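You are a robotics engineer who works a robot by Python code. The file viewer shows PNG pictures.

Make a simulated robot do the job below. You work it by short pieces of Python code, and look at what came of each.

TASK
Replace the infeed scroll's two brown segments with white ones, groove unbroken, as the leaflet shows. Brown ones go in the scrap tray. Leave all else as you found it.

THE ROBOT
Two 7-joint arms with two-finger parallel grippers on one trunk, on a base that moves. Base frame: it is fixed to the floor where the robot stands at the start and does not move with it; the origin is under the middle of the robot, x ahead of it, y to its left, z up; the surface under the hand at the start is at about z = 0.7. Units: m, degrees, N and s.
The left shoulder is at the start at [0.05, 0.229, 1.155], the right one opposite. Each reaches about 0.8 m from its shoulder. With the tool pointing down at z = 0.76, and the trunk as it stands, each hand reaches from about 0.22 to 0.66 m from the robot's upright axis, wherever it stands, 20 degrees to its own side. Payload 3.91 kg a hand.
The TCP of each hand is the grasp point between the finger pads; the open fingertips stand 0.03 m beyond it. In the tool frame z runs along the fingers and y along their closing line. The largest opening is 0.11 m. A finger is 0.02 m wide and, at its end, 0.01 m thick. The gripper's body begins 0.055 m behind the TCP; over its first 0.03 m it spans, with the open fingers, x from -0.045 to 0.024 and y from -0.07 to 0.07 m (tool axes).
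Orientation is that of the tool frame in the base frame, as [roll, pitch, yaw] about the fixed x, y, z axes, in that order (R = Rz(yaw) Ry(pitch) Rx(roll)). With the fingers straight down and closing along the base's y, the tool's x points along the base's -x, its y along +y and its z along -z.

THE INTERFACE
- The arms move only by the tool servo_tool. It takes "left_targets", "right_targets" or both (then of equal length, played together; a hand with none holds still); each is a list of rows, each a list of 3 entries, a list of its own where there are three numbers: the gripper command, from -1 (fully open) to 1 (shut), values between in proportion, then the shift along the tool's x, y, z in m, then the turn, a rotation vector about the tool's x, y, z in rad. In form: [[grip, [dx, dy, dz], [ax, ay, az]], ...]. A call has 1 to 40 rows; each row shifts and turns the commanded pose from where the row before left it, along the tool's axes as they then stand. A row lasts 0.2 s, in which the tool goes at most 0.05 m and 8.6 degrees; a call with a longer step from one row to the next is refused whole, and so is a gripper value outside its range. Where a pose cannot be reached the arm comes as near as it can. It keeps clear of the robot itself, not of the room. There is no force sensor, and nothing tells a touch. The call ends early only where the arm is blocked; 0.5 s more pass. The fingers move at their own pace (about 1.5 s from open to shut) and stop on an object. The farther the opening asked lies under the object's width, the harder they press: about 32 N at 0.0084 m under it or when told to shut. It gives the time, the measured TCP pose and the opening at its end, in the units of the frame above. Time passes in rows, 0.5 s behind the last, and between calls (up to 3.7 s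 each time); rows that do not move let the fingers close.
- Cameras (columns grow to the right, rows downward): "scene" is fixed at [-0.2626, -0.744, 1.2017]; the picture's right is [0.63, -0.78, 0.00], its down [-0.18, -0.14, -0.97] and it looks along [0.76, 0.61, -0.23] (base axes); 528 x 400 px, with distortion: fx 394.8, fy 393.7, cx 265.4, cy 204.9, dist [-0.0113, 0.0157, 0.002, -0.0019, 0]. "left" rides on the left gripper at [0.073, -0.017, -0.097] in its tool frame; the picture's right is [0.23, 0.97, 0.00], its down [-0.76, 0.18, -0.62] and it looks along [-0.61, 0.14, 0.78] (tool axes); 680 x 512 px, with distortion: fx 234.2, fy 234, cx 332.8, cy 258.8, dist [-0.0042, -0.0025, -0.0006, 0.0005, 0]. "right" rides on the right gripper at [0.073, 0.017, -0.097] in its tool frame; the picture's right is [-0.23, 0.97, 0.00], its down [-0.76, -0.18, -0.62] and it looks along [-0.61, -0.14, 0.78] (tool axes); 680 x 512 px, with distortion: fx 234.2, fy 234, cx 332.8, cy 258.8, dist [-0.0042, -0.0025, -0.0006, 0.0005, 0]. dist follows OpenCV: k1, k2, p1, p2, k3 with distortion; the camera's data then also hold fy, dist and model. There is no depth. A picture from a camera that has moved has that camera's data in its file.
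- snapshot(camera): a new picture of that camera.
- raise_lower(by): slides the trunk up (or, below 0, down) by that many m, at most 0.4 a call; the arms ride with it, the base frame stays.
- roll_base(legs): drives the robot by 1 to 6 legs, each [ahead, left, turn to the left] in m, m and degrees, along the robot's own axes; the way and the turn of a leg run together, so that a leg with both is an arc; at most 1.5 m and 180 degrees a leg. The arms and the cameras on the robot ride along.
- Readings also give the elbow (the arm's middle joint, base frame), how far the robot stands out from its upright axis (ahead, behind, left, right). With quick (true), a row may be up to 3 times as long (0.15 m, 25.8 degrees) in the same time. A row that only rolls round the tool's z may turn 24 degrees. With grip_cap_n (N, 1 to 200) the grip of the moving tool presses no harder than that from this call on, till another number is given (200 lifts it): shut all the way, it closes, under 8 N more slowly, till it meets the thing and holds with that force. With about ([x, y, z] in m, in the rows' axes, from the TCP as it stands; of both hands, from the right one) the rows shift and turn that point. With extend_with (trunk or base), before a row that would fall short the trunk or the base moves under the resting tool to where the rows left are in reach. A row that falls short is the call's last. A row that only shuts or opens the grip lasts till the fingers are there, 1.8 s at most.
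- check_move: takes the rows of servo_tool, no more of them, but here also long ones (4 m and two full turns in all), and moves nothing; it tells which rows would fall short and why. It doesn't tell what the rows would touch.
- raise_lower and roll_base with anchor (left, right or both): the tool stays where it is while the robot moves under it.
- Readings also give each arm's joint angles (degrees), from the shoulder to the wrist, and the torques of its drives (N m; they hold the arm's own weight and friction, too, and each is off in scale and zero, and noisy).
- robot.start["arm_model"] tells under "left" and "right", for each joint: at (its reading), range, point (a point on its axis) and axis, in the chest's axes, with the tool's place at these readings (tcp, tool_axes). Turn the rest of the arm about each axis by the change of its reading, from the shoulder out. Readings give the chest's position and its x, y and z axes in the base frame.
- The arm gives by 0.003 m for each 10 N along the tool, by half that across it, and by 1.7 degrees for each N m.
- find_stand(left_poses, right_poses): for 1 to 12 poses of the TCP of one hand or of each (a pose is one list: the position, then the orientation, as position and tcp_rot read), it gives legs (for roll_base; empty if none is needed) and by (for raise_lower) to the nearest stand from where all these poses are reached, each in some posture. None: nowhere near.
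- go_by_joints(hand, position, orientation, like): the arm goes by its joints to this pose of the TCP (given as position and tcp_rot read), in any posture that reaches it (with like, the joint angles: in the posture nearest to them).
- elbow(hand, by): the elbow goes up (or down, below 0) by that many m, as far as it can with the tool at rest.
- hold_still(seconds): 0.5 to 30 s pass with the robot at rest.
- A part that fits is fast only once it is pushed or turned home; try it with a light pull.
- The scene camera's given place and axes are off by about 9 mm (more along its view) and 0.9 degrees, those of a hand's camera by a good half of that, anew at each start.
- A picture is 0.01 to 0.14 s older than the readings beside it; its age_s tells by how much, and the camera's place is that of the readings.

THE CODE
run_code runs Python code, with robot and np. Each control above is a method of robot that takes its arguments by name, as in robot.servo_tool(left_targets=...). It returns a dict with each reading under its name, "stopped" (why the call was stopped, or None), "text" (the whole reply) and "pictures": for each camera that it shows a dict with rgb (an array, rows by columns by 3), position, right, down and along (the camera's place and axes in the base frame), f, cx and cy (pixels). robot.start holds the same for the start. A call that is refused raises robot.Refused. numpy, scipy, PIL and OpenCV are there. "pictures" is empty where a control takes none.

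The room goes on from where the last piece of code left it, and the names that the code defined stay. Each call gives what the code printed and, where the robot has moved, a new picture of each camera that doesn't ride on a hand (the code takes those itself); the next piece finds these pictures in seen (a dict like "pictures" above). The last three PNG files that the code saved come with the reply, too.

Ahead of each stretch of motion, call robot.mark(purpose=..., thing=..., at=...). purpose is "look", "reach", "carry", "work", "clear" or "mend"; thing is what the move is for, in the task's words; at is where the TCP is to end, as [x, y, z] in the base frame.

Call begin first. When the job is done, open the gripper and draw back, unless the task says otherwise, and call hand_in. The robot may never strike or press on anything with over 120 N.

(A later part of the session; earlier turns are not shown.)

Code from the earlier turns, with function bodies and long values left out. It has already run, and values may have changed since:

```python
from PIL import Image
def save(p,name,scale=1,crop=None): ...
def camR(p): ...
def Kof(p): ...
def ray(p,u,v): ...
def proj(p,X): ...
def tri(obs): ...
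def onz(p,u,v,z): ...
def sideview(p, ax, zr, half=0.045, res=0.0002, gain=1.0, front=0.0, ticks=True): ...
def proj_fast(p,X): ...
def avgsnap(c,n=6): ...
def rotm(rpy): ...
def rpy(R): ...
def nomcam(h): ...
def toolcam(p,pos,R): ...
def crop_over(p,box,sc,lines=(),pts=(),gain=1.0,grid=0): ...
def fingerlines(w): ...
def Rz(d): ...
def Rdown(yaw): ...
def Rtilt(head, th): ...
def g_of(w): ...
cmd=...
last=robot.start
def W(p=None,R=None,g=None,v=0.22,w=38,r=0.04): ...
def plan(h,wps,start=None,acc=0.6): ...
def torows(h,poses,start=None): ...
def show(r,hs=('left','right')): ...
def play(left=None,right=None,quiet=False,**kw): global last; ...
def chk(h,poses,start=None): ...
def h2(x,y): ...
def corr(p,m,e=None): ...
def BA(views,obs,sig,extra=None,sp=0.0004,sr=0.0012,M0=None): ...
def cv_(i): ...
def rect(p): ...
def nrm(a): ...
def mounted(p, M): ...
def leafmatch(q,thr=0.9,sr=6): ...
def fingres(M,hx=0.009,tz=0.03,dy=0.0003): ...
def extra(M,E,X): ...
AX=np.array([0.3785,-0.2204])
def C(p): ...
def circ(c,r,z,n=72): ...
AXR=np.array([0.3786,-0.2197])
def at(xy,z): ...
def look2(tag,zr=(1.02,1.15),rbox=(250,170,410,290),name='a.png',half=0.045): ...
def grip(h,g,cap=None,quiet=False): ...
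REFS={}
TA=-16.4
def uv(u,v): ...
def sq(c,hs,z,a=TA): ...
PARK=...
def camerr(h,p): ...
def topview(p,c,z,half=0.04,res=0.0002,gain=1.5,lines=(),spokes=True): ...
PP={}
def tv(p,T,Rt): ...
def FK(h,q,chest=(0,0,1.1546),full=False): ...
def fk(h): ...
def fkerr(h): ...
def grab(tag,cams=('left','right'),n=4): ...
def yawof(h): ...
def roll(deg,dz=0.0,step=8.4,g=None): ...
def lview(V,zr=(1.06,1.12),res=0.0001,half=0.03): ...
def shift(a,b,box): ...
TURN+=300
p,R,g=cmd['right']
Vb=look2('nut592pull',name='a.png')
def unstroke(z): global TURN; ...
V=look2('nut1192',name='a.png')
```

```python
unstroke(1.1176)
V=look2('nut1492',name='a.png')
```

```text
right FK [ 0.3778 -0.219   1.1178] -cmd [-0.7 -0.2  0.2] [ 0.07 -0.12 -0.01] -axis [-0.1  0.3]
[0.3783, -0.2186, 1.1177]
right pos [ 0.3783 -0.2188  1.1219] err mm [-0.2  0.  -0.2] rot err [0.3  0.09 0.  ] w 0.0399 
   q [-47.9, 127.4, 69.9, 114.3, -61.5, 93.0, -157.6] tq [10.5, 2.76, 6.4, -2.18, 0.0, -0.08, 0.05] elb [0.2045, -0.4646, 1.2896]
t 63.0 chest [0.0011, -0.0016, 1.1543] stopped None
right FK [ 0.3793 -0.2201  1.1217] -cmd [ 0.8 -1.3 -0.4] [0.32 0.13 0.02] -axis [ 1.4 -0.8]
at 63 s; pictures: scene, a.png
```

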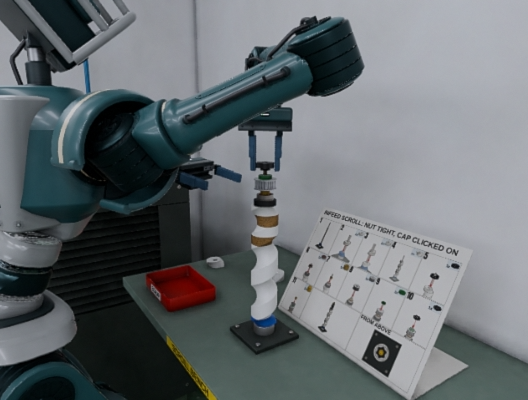

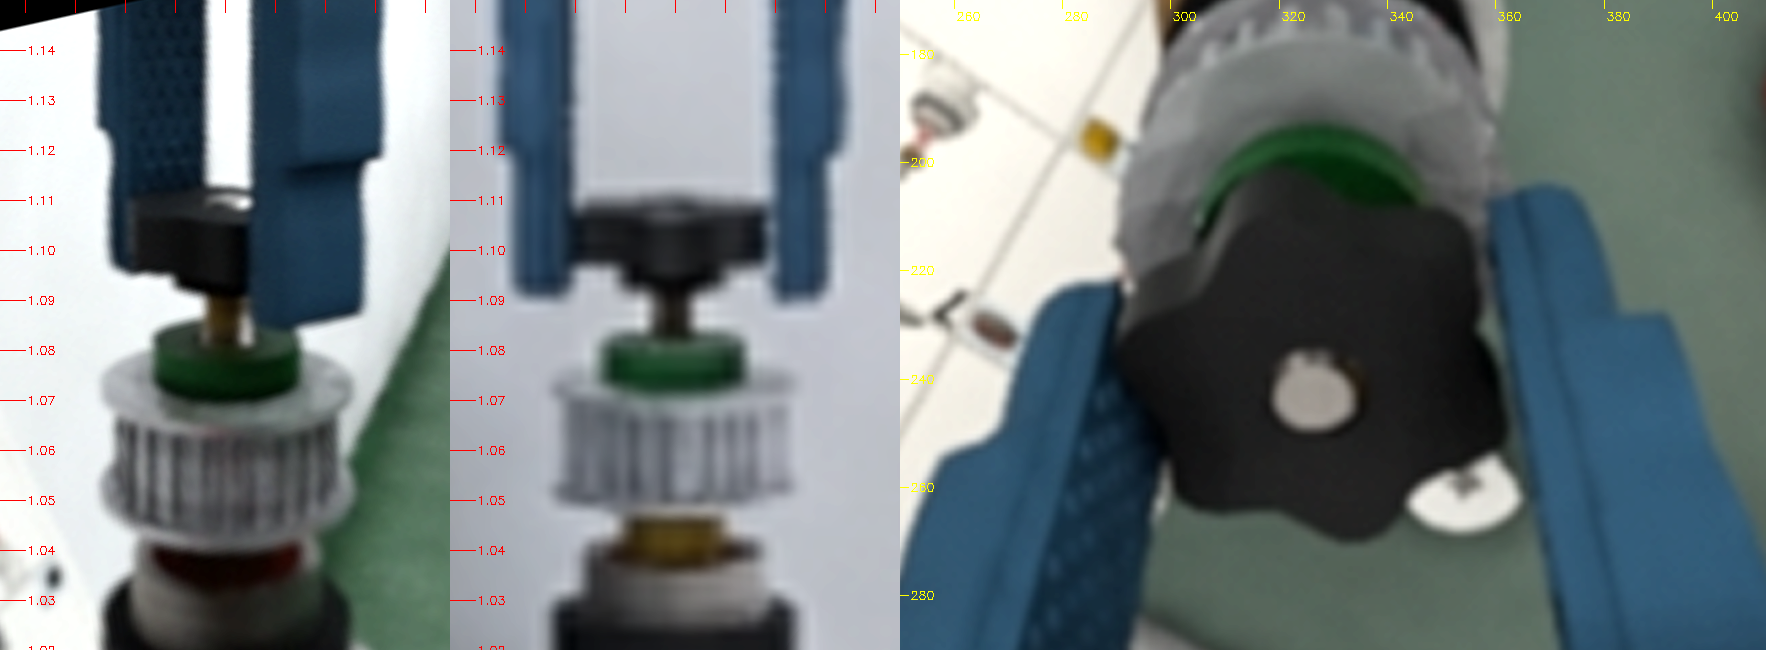

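```python
robot.mark(purpose='carry',thing='star nut',at=list(at(PARK['nut'],0.731)))
REFS['nut_free']=V;NUTPOSE=[np.array(cmd['right'][0]),np.array(cmd['right'][1])]
play(right=plan('right',[W(at((0.3783,-0.2190),1.152),v=0.06)]));fkerr('right')
REFS['nut_off']=look2('nut_off',name='a.png')
```

```text
right pos [ 0.3775 -0.2184  1.152 ] err mm [-0.8  0.6  0. ] rot err [ 0.28 -0.05  0.  ] w 0.0399 
   q [-44.9, 128.7, 71.1, 111.3, -58.4, 96.3, -158.5] tq [10.24, 3.85, 6.41, -2.98, 0.1, 0.05, 0.0] elb [0.202, -0.4583, 1.2952]
t 64.0 chest [0.001, -0.0016, 1.1543] stopped None
right FK [ 0.3783 -0.2199  1.1519] -cmd [ 0.  -0.9 -0.1] [ 0.21 -0.06  0.05] -axis [ 0.4 -0.6]
at 64 s; pictures: scene, a.png
```

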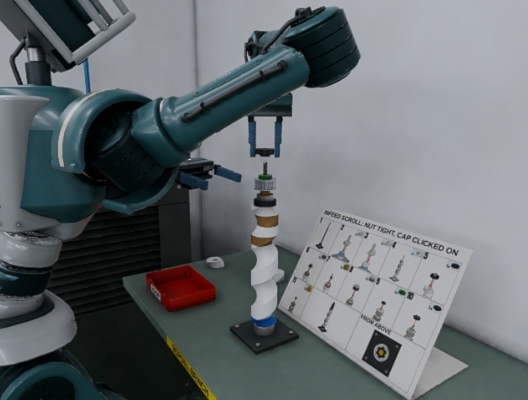

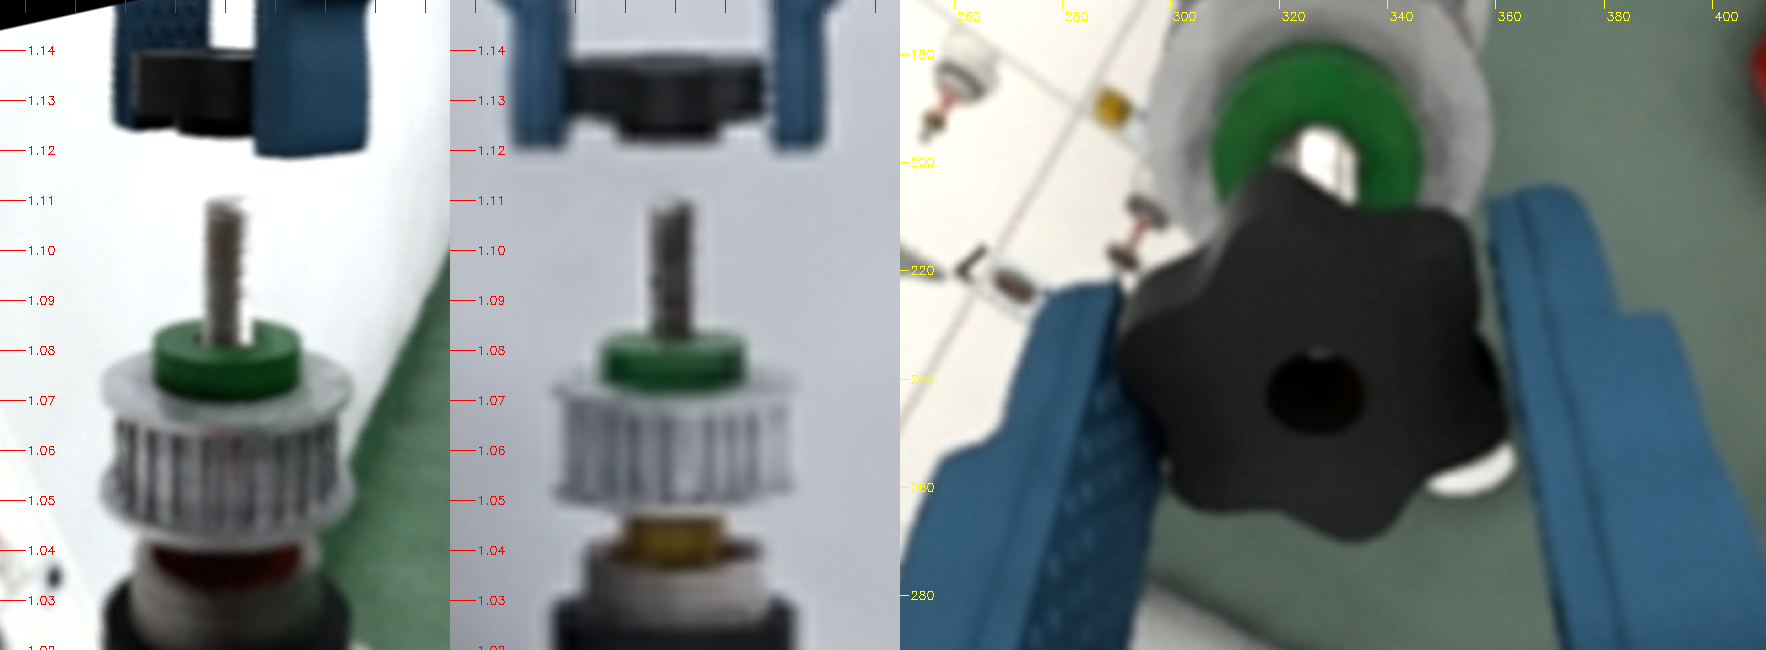

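```python
YP=90+TA
def park(name,z,wopen,yaw=YP,via_yaw=None):
    xy=PARK[name];y0=yawof('right')%360 if via_yaw is None else via_yaw
    mid=AXR+(xy-AXR)*0.5
    robot.mark(purpose='carry',thing=NAME[name],at=list(at(xy,z)))
    play(right=plan('right',[W(at(mid,cmd['right'][0][2]-0.005),Rdown(y0+(yaw-y0)*0.35),r=0.09),W(at(xy,0.80),Rdown(yaw),r=0.05),W(at(xy,z+0.011),v=0.12),W(at(xy,z),v=0.025)]));fkerr('right')
    REFS[name+'_park']=grab(name+'_park',('right',));PP[name]=[np.array(cmd['right'][0]),np.array(cmd['right'][1])]
    robot.mark(purpose='clear',thing=NAME[name],at=list(at(xy,0.80)))
    grip('right',g_of(wopen),quiet=True)
    REFS[name+'_rel']=grab(name+'_rel',('right',))
    Image.fromarray(np.hstack([crop_over(REFS[name+k]['right'],(270,170,390,290),5,gain=1.5,grid=20) for k in('_off','_park','_rel')])).save('b.png')
def toshaft(name,z,wopen,yaw=90,xy=None):
    p=cmd['right'][0];xy=AXR if xy is None else xy;mid=AXR+(p[:2]-AXR)*0.5
    robot.mark(purpose='reach',thing=NAME[name],at=list(at(xy,z)))
    play(right=plan('right',[W(at(p,0.80),v=0.15,r=0.04),W(at(mid,1.15),Rdown(yaw),g_of(wopen),r=0.1),W(at(xy,1.165),r=0.025),W(at(xy,z+0.012),v=0.1),W(at(xy,z),v=0.04)]));fkerr('right')
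NAME=dict(cap='yellow cap',nut='star nut',green='green washer',pulley='toothed pulley',bush='brass bush',bearing='bearing',disc='black end disc')
park('nut',0.7312,0.056)
AXR=np.array([0.3783,-0.2193])
toshaft('green',1.107,0.046)
V=look2('green_pre',name='a.png')
```

```text
right pos [ 0.3128 -0.5503  0.7306] err mm [ 0.5  0.3 -0.6] rot err [-0.08 -0.29 -0.  ] w 0.0399 
   q [11.1, 82.8, -48.2, 85.5, -95.6, 52.5, -72.5] tq [5.94, 12.41, 5.8, 0.68, 0.02, -0.07, 0.09] elb [0.0743, -0.5352, 1.1027]
t 69.9 chest [-0.0006, 0.0002, 1.1542] stopped None
right FK [ 0.3117 -0.5501  0.7311] -cmd [-0.5  0.4 -0.1] [-0.1  -0.26  0.09] -axis [ -66.2 -330.8]
right pos [ 0.3774 -0.2195  1.1059] err mm [-0.9 -0.2 -1.1] rot err [ 0.1 -0.1  0.1] w 0.0458 
   q [-29.2, 135.9, 43.3, 116.1, -52.8, 77.1, -40.0] tq [9.8, 4.21, 5.49, -3.24, 0.05, -0.07, 0.09] elb [0.1752, -0.434, 1.3498]
t 75.0 chest [0.0002, 0.0002, 1.1542] stopped None
right FK [ 0.3782 -0.218   1.1054] -cmd [-0.1  1.3 -1.6] [ 0.11 -0.12  0.12] -axis [0.3 1.3]
at 75 s; pictures: scene, b.png, a.png
```

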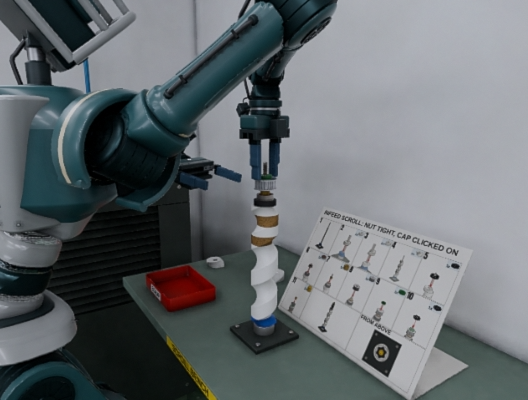

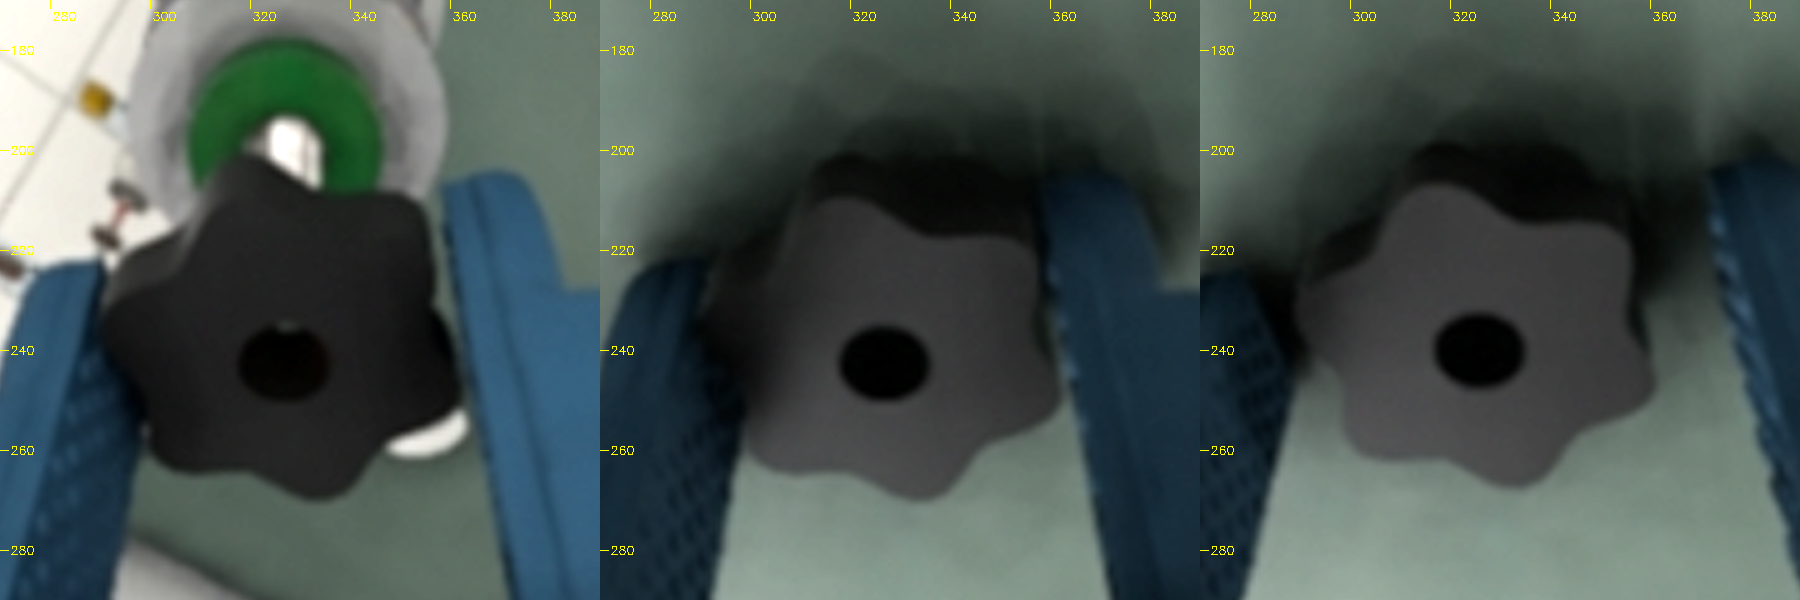

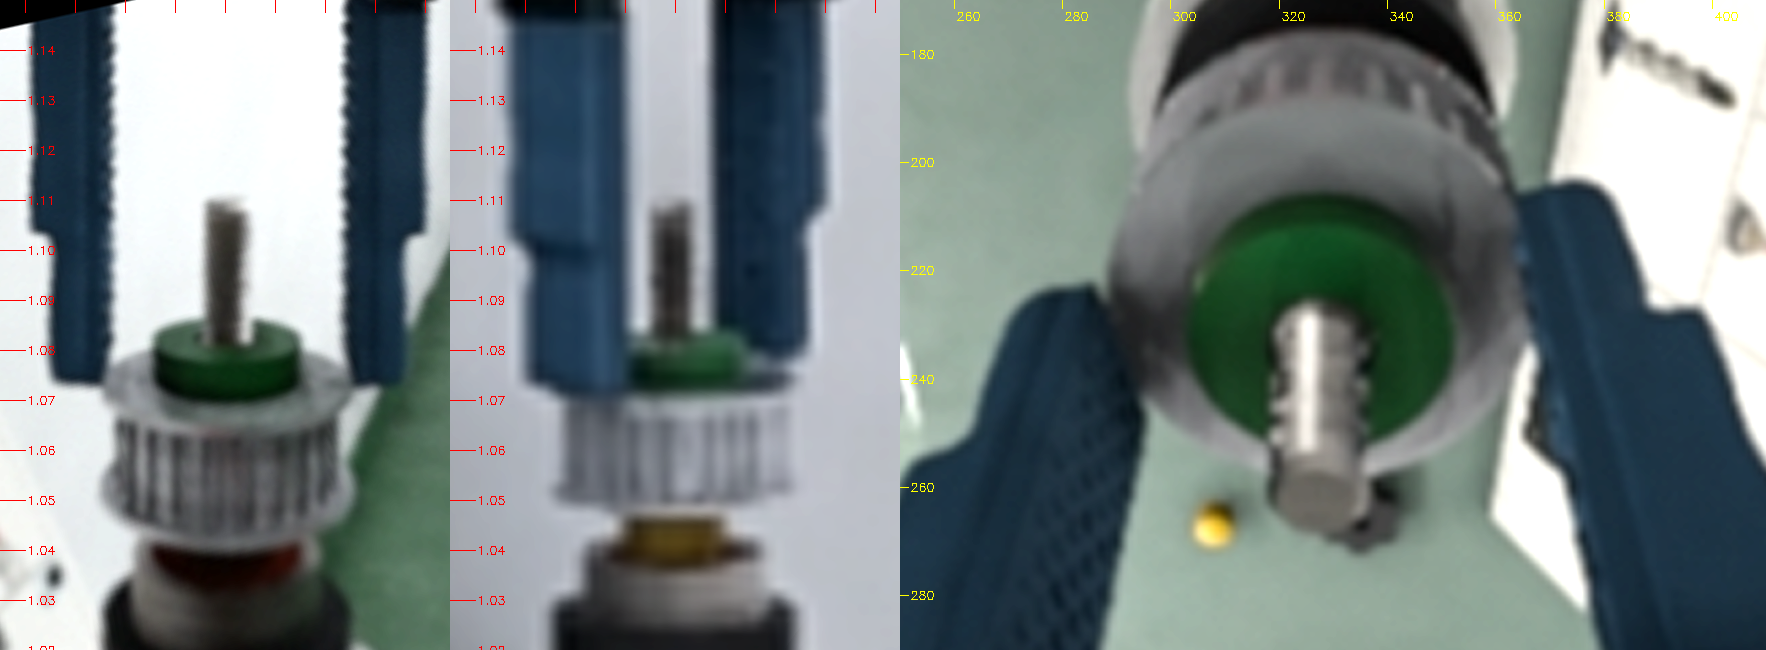

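```python
GP={}
def takeoff(name,ztop,cap=20,v=0.07,zr=(1.02,1.15)):
    robot.mark(purpose='work',thing=NAME[name],at=list(at(cmd['right'][0],ztop)))
    grip('right',1.0,cap);fkerr('right');GP[name]=[np.array(cmd['right'][0]),np.array(cmd['right'][1])]
    REFS[name+'_on']=look2(name+'_on',zr,name='a.png')
    play(right=plan('right',[W(at(cmd['right'][0],ztop),v=v)]));fkerr('right')
    REFS[name+'_off']=look2(name+'_off',zr,name='b.png')
takeoff('green',1.152)
```

```text
right pos [ 0.3778 -0.22    1.1061] err mm [-0.5 -0.7 -0.9] rot err [ 0.1 -0.1  0.1] w 0.0272 
   q [-29.2, 135.9, 43.2, 116.0, -52.8, 77.2, -40.2] tq [9.26, 3.67, 5.48, -3.43, 0.04, -0.09, 0.03] elb [0.1752, -0.434, 1.3498]
t 76.4 chest [0.0002, 0.0002, 1.1542] stopped None
right FK [ 0.3784 -0.2187  1.1054] -cmd [ 0.1  0.6 -1.6] [ 0.03 -0.04  0.18] -axis [0.5 0.6]
right pos [ 0.3792 -0.2178  1.1519] err mm [ 0.9  1.5 -0.1] rot err [0.1 0.  0.1] w 0.0271 
   q [-25.9, 137.2, 45.6, 111.0, -48.1, 83.4, -42.6] tq [9.57, 3.03, 5.37, -3.52, 0.08, -0.05, 0.1] elb [0.1664, -0.4278, 1.3637]
t 77.6 chest [0.0002, 0.0002, 1.1542] stopped None
right FK [ 0.3797 -0.2179  1.1505] -cmd [ 1.4  1.4 -1.5] [ 0.05 -0.02  0.13] -axis [1.8 1.4]
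at 78 s; pictures: scene, a.png, b.png
```

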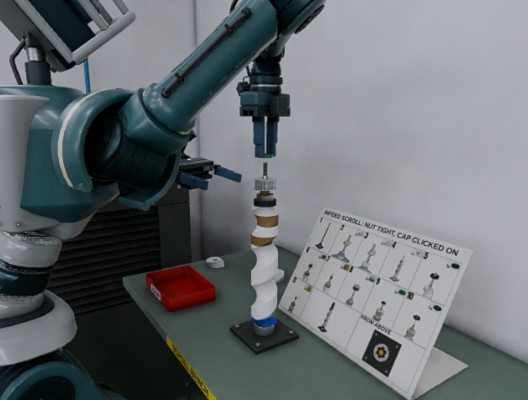

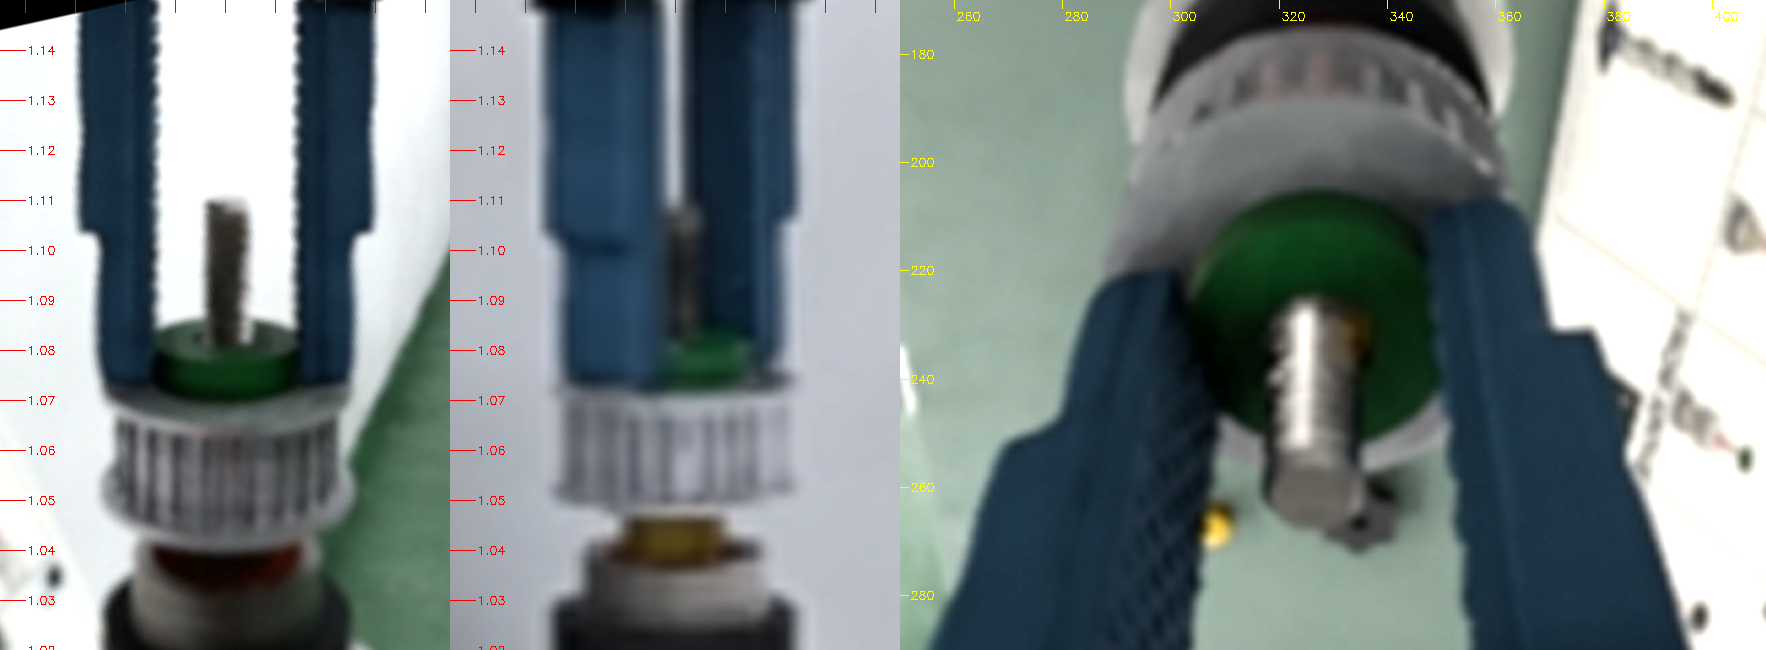

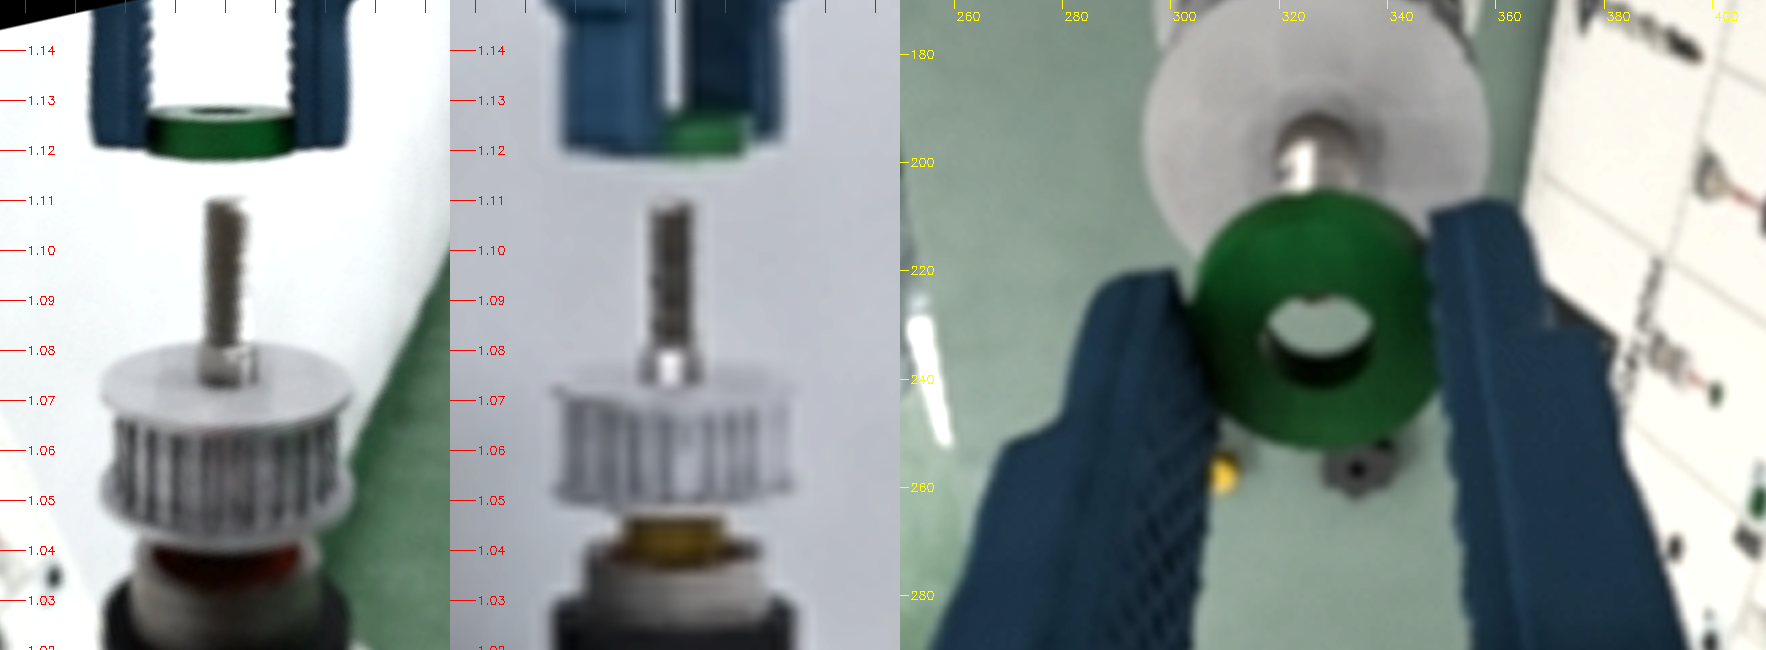

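```python
park('green',0.7322,0.046)
toshaft('pulley',1.0845,0.068)
V=look2('pulley_pre',name='a.png')
```

```text
right pos [ 0.336  -0.4838  0.7319] err mm [-0.8  1.  -0.3] rot err [ 0.03  0.1  -0.1 ] w 0.0271 
   q [-1.5, 71.5, -24.2, 93.1, -111.6, 66.9, -62.2] tq [6.7, 10.66, 6.21, 2.04, 0.0, 0.05, 0.01] elb [0.0659, -0.5195, 1.0462]
t 81.8 chest [-0.0016, 0.0009, 1.154] stopped None
right FK [ 0.3345 -0.4839  0.7323] -cmd [-2.4  0.9  0.1] [ 0.03  0.15 -0.05] -axis [ -43.4 -264.6]
right pos [ 0.3778 -0.2191  1.0824] err mm [-0.5  0.2 -2.1] rot err [-0.1  0.2 -0.1] w 0.0677 
   q [-29.3, 137.3, 39.2, 117.8, -53.6, 72.5, -40.2] tq [9.23, 3.98, 5.26, -3.13, -0.01, -0.13, 0.1] elb [0.1805, -0.4281, 1.3526]
t 86.7 chest [-0.0004, -0.0005, 1.1544] stopped None
right FK [ 0.3776 -0.2203  1.0832] -cmd [-0.7 -1.  -1.3] [-0.09  0.17 -0.07] -axis [-0.3 -1. ]
at 87 s; pictures: scene, b.png, a.png
```

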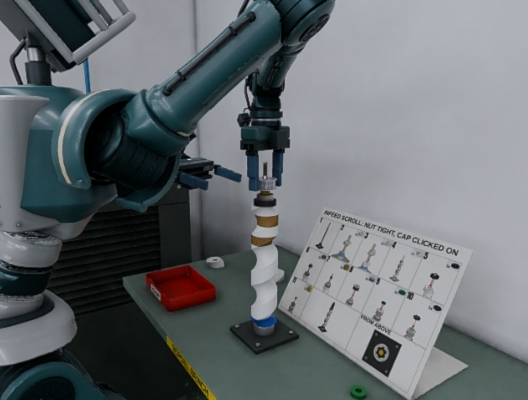

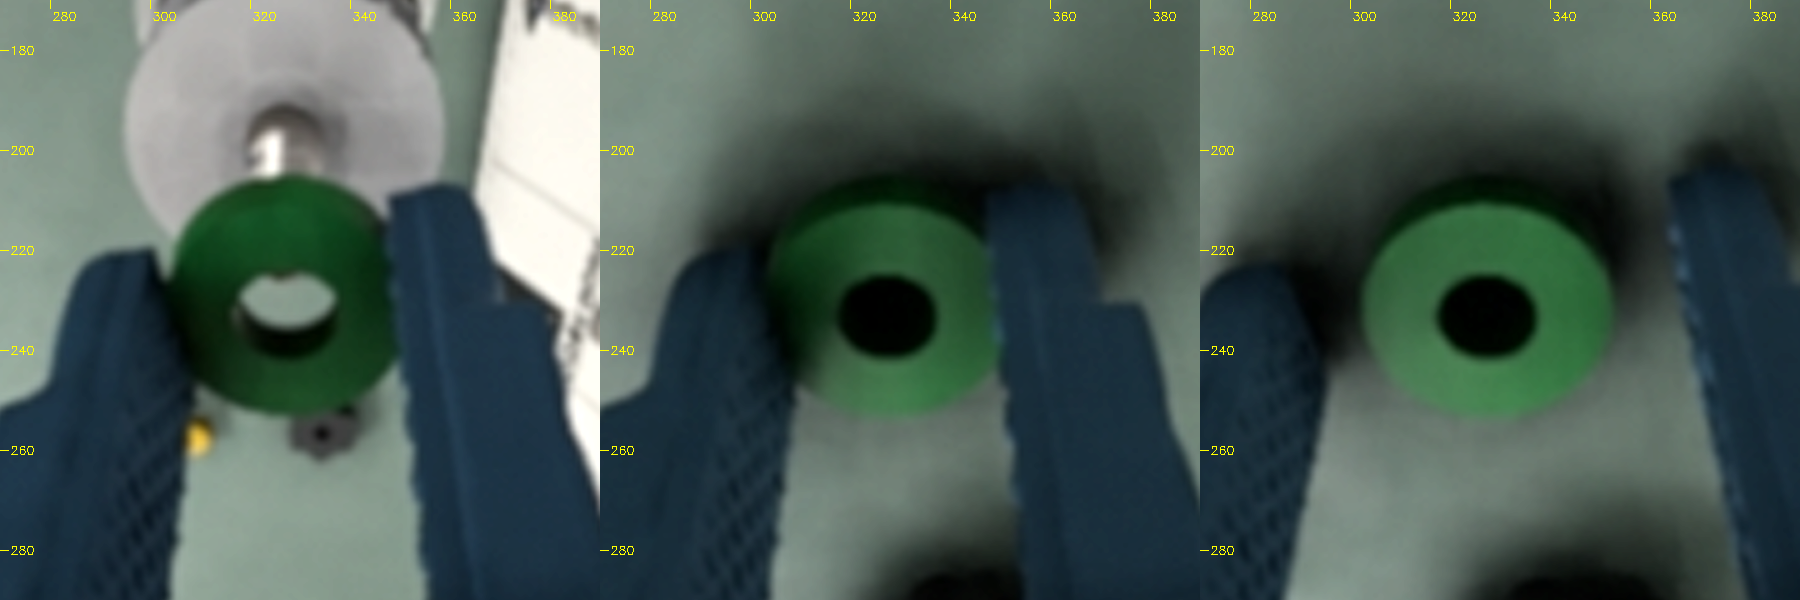

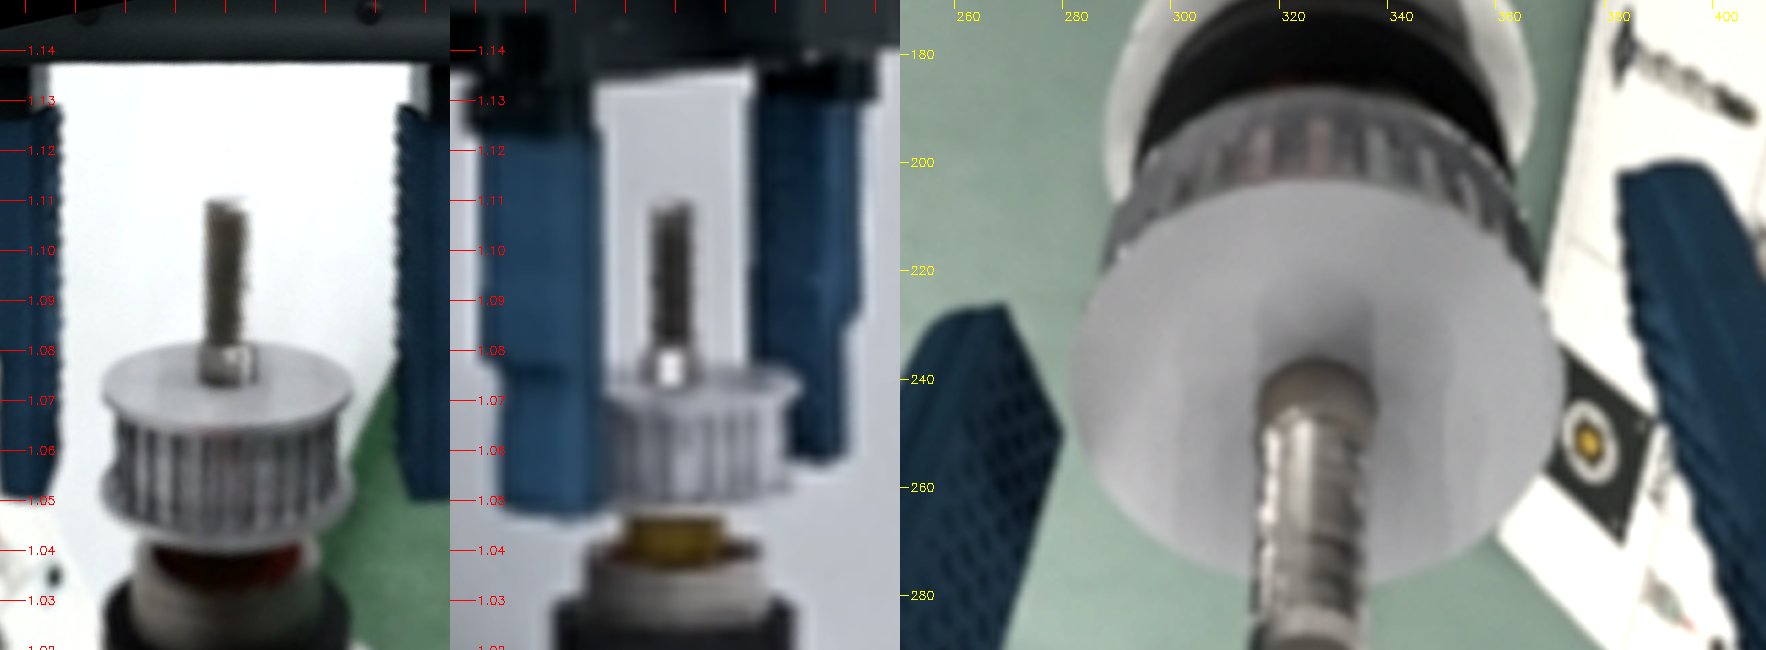

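```python
takeoff('pulley',1.152,cap=25)
```

```text
right pos [ 0.3768 -0.2198  1.0848] err mm [-1.5 -0.5  0.3] rot err [-0.1  0.2 -0. ] w 0.0482 
   q [-29.2, 137.3, 39.2, 117.8, -53.6, 72.6, -40.3] tq [9.25, 4.02, 5.37, -3.28, 0.13, 0.0, 0.02] elb [0.1805, -0.4281, 1.3526]
t 87.8 chest [-0.0004, -0.0005, 1.1544] stopped None
right FK [ 0.3775 -0.2205  1.0837] -cmd [-0.8 -1.2 -0.8] [-0.17  0.13  0.03] -axis [-0.4 -1.2]
right pos [ 0.3788 -0.2199  1.15  ] err mm [ 0.5 -0.6 -2. ] rot err [-0.1  0.2 -0. ] w 0.0482 
   q [-24.5, 137.9, 43.6, 111.1, -47.2, 82.7, -43.5] tq [9.35, 3.37, 5.42, -4.21, 0.01, 0.04, -0.02] elb [0.1645, -0.4274, 1.3683]
t 89.3 chest [-0.0003, -0.0005, 1.1547] stopped None
right FK [ 0.3783 -0.2208  1.1507] -cmd [-0.  -1.5 -1.3] [-0.14  0.16 -0.04] -axis [ 0.4 -1.5]
at 89 s; pictures: scene, a.png, b.png
```

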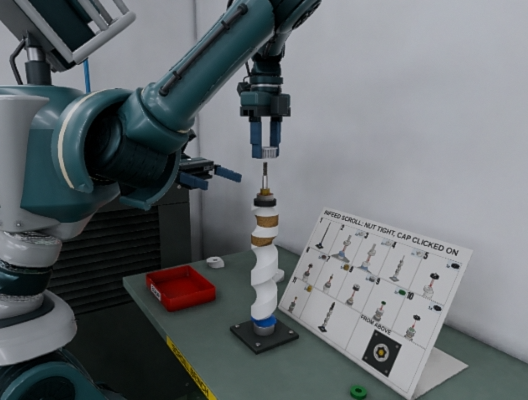

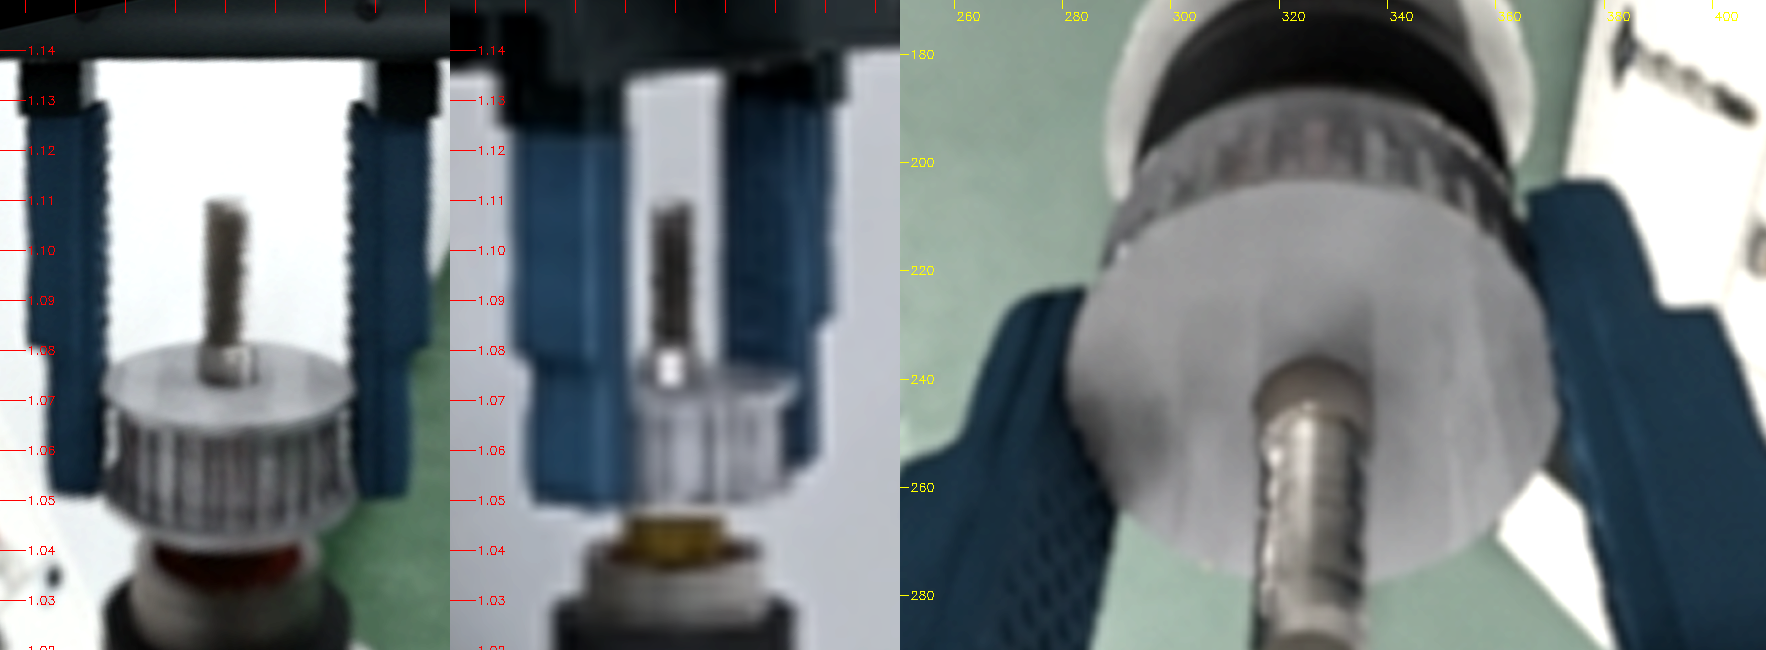

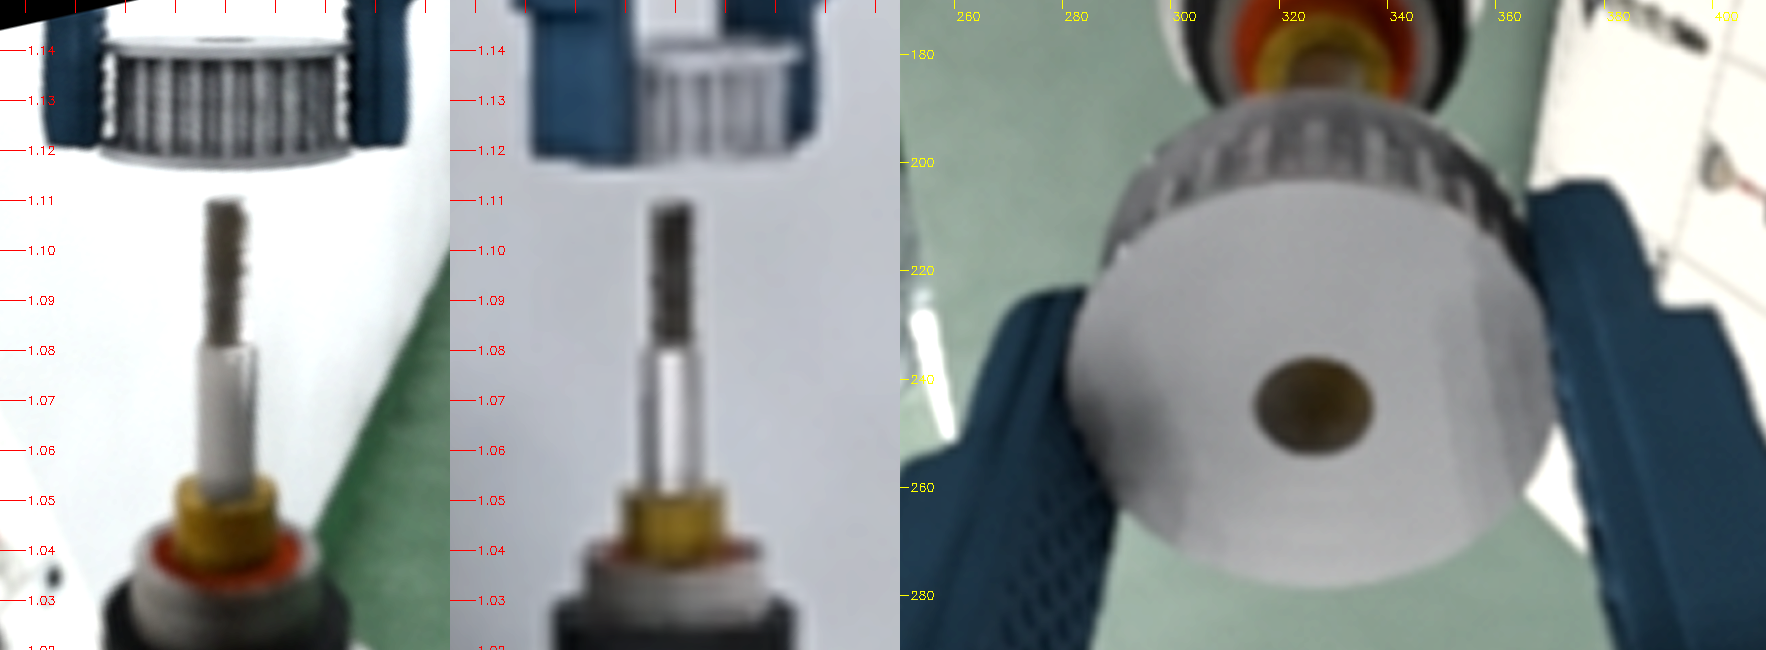

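```python
park('pulley',0.7324,0.068)
toshaft('bush',1.0735,0.037)
V=look2('bush_pre',(1.0,1.13),name='a.png')
```

```text
right pos [ 0.2575 -0.4653  0.7316] err mm [-1.2  1.7 -0.8] rot err [0.12 0.07 0.2 ] w 0.0482 
   q [-35.3, 57.5, 12.6, 107.5, -124.0, 74.8, -65.3] tq [2.23, 7.54, 5.97, 3.64, 0.04, -0.08, 0.01] elb [-0.0289, -0.4934, 1.0121]
t 93.0 chest [-0.0004, -0.0004, 1.1548] stopped None
right FK [ 0.2571 -0.4668  0.7309] -cmd [-1.6  0.2 -1.5] [0.21 0.06 0.09] -axis [-120.8 -247.5]
right pos [ 0.3762 -0.2211  1.0738] err mm [-2.1 -1.8  0.3] rot err [-0.1 -0.2 -0.1] w 0.0371 
   q [-38.8, 130.7, 50.3, 119.3, -61.6, 78.4, -34.3] tq [9.71, 3.66, 5.9, -2.97, 0.11, -0.05, 0.0] elb [0.1936, -0.4548, 1.3163]
t 98.3 chest [-0.0004, 0.0003, 1.1558] stopped None
right FK [ 0.3757 -0.22    1.0735] -cmd [-2.6 -0.7 -0. ] [-0.16 -0.21 -0.01] -axis [-2.2 -0.7]
at 98 s; pictures: scene, b.png, a.png
```

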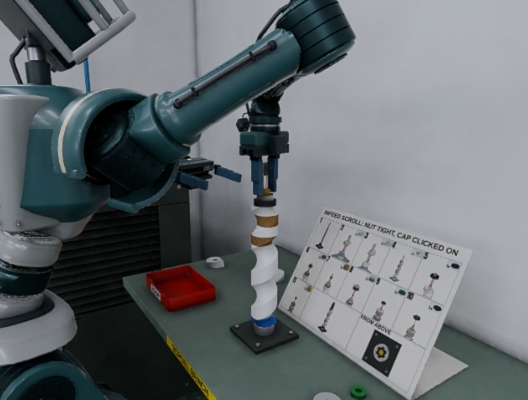

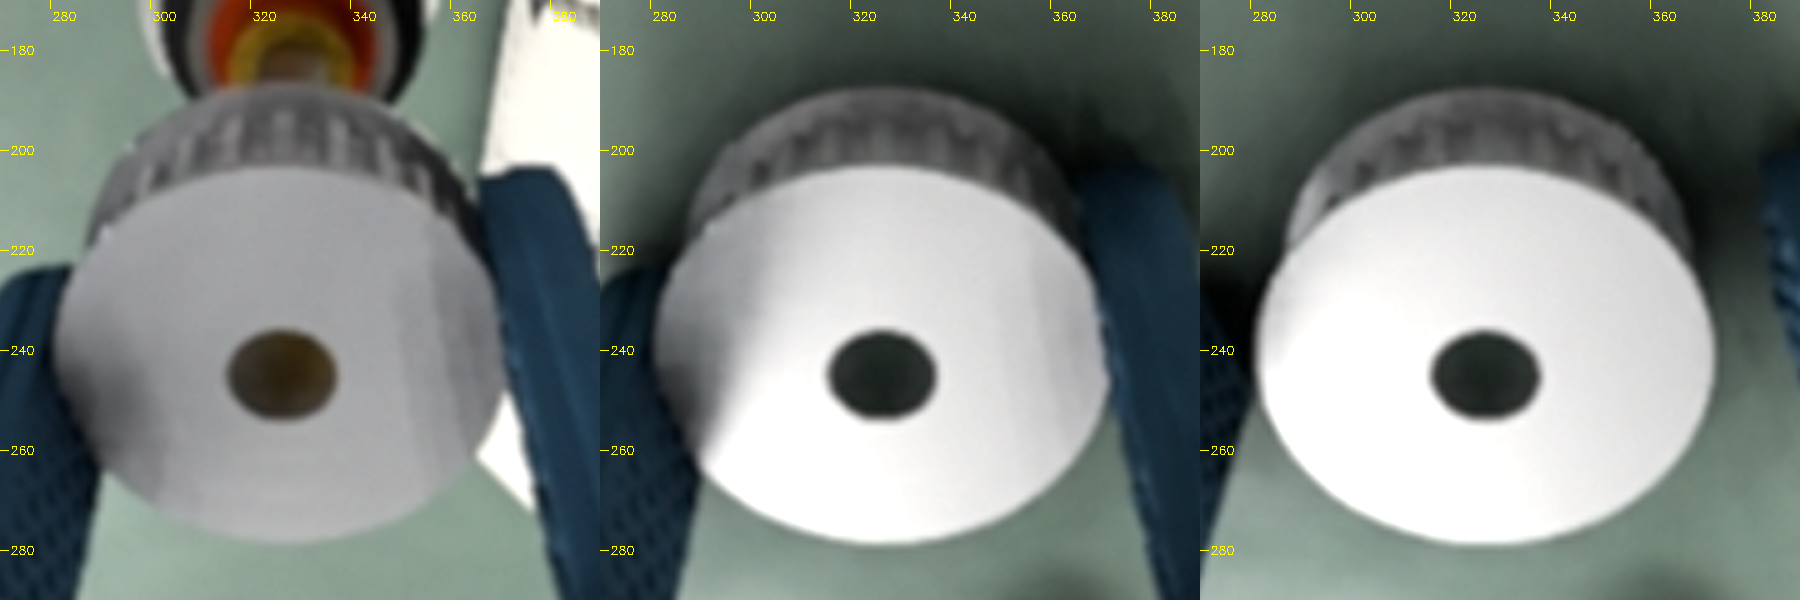

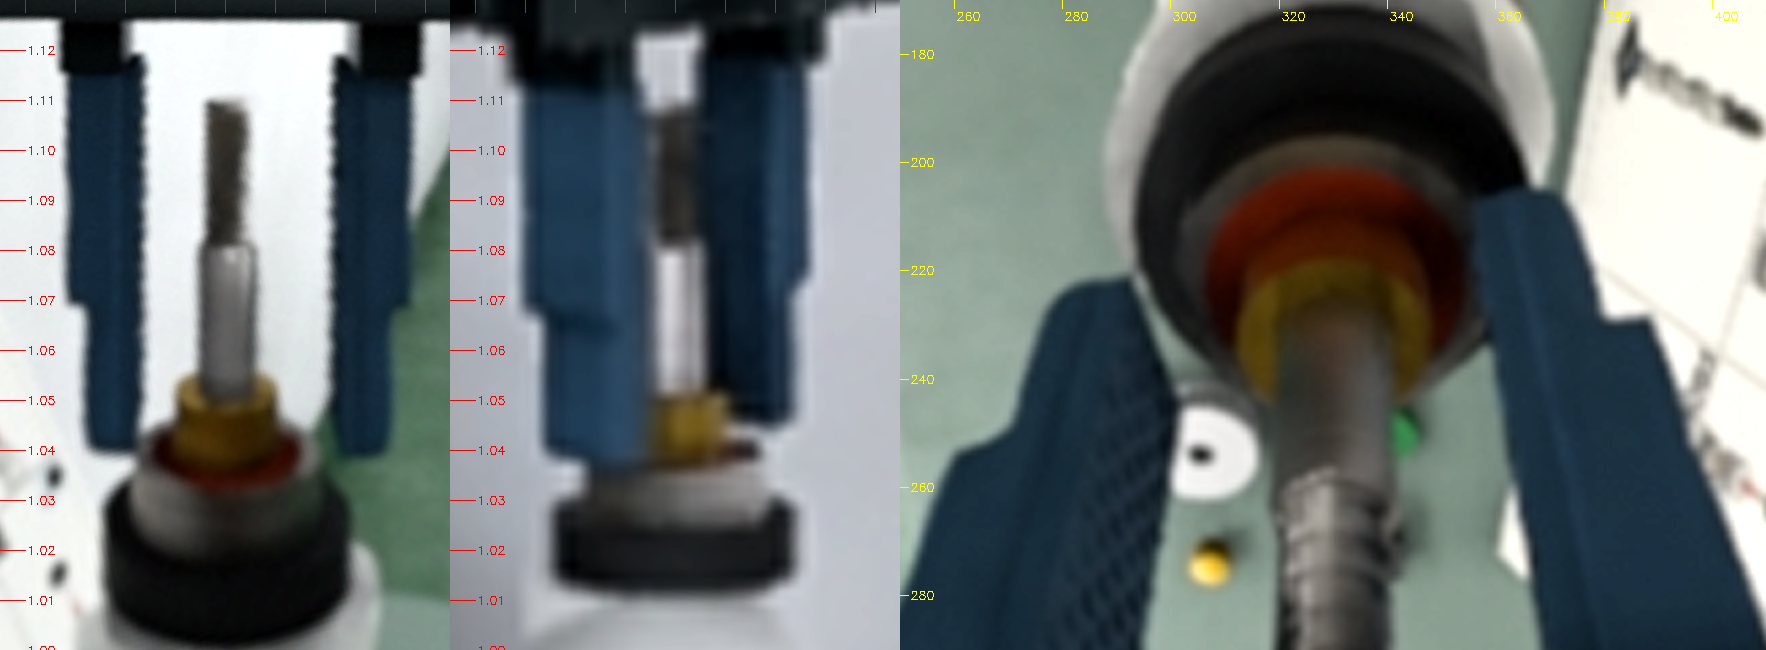

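```python
play(right=[(cmd['right'][0]+[0.0013,0,0],cmd['right'][1],g_of(0.028))],quiet=True)
takeoff('bush',1.152,cap=20,v=0.08,zr=(1.01,1.14))
```

```text
right pos [ 0.3782 -0.2197  1.0737] err mm [-1.4 -0.4  0.2] rot err [-0.1 -0.2  0. ] w 0.0191 
   q [-39.1, 131.0, 50.4, 118.7, -61.5, 78.3, -34.6] tq [10.07, 3.48, 5.89, -2.68, 0.03, -0.06, 0.04] elb [0.1927, -0.4529, 1.3166]
t 99.6 chest [-0.0004, 0.0003, 1.1558] stopped None
right FK [ 0.3784 -0.2193  1.0737] -cmd [-1.2 -0.   0.2] [-0.03 -0.21 -0.01] -axis [ 0.5 -0. ]
right pos [ 0.3797 -0.2213  1.1508] err mm [ 0.1 -2.  -1.2] rot err [-0.  -0.1 -0.1] w 0.0188 
   q [-32.2, 133.1, 54.0, 111.1, -52.6, 88.0, -38.8] tq [9.52, 4.15, 5.8, -3.42, 0.07, -0.02, 0.03] elb [0.178, -0.4437, 1.339]
t 101.2 chest [-0.0003, 0.0003, 1.1558] stopped None
right FK [ 0.3795 -0.2199  1.1507] -cmd [-0.1 -0.6 -1.3] [ 0.06 -0.01 -0.03] -axis [ 1.6 -0.6]
at 101 s; pictures: scene, a.png, b.png
```

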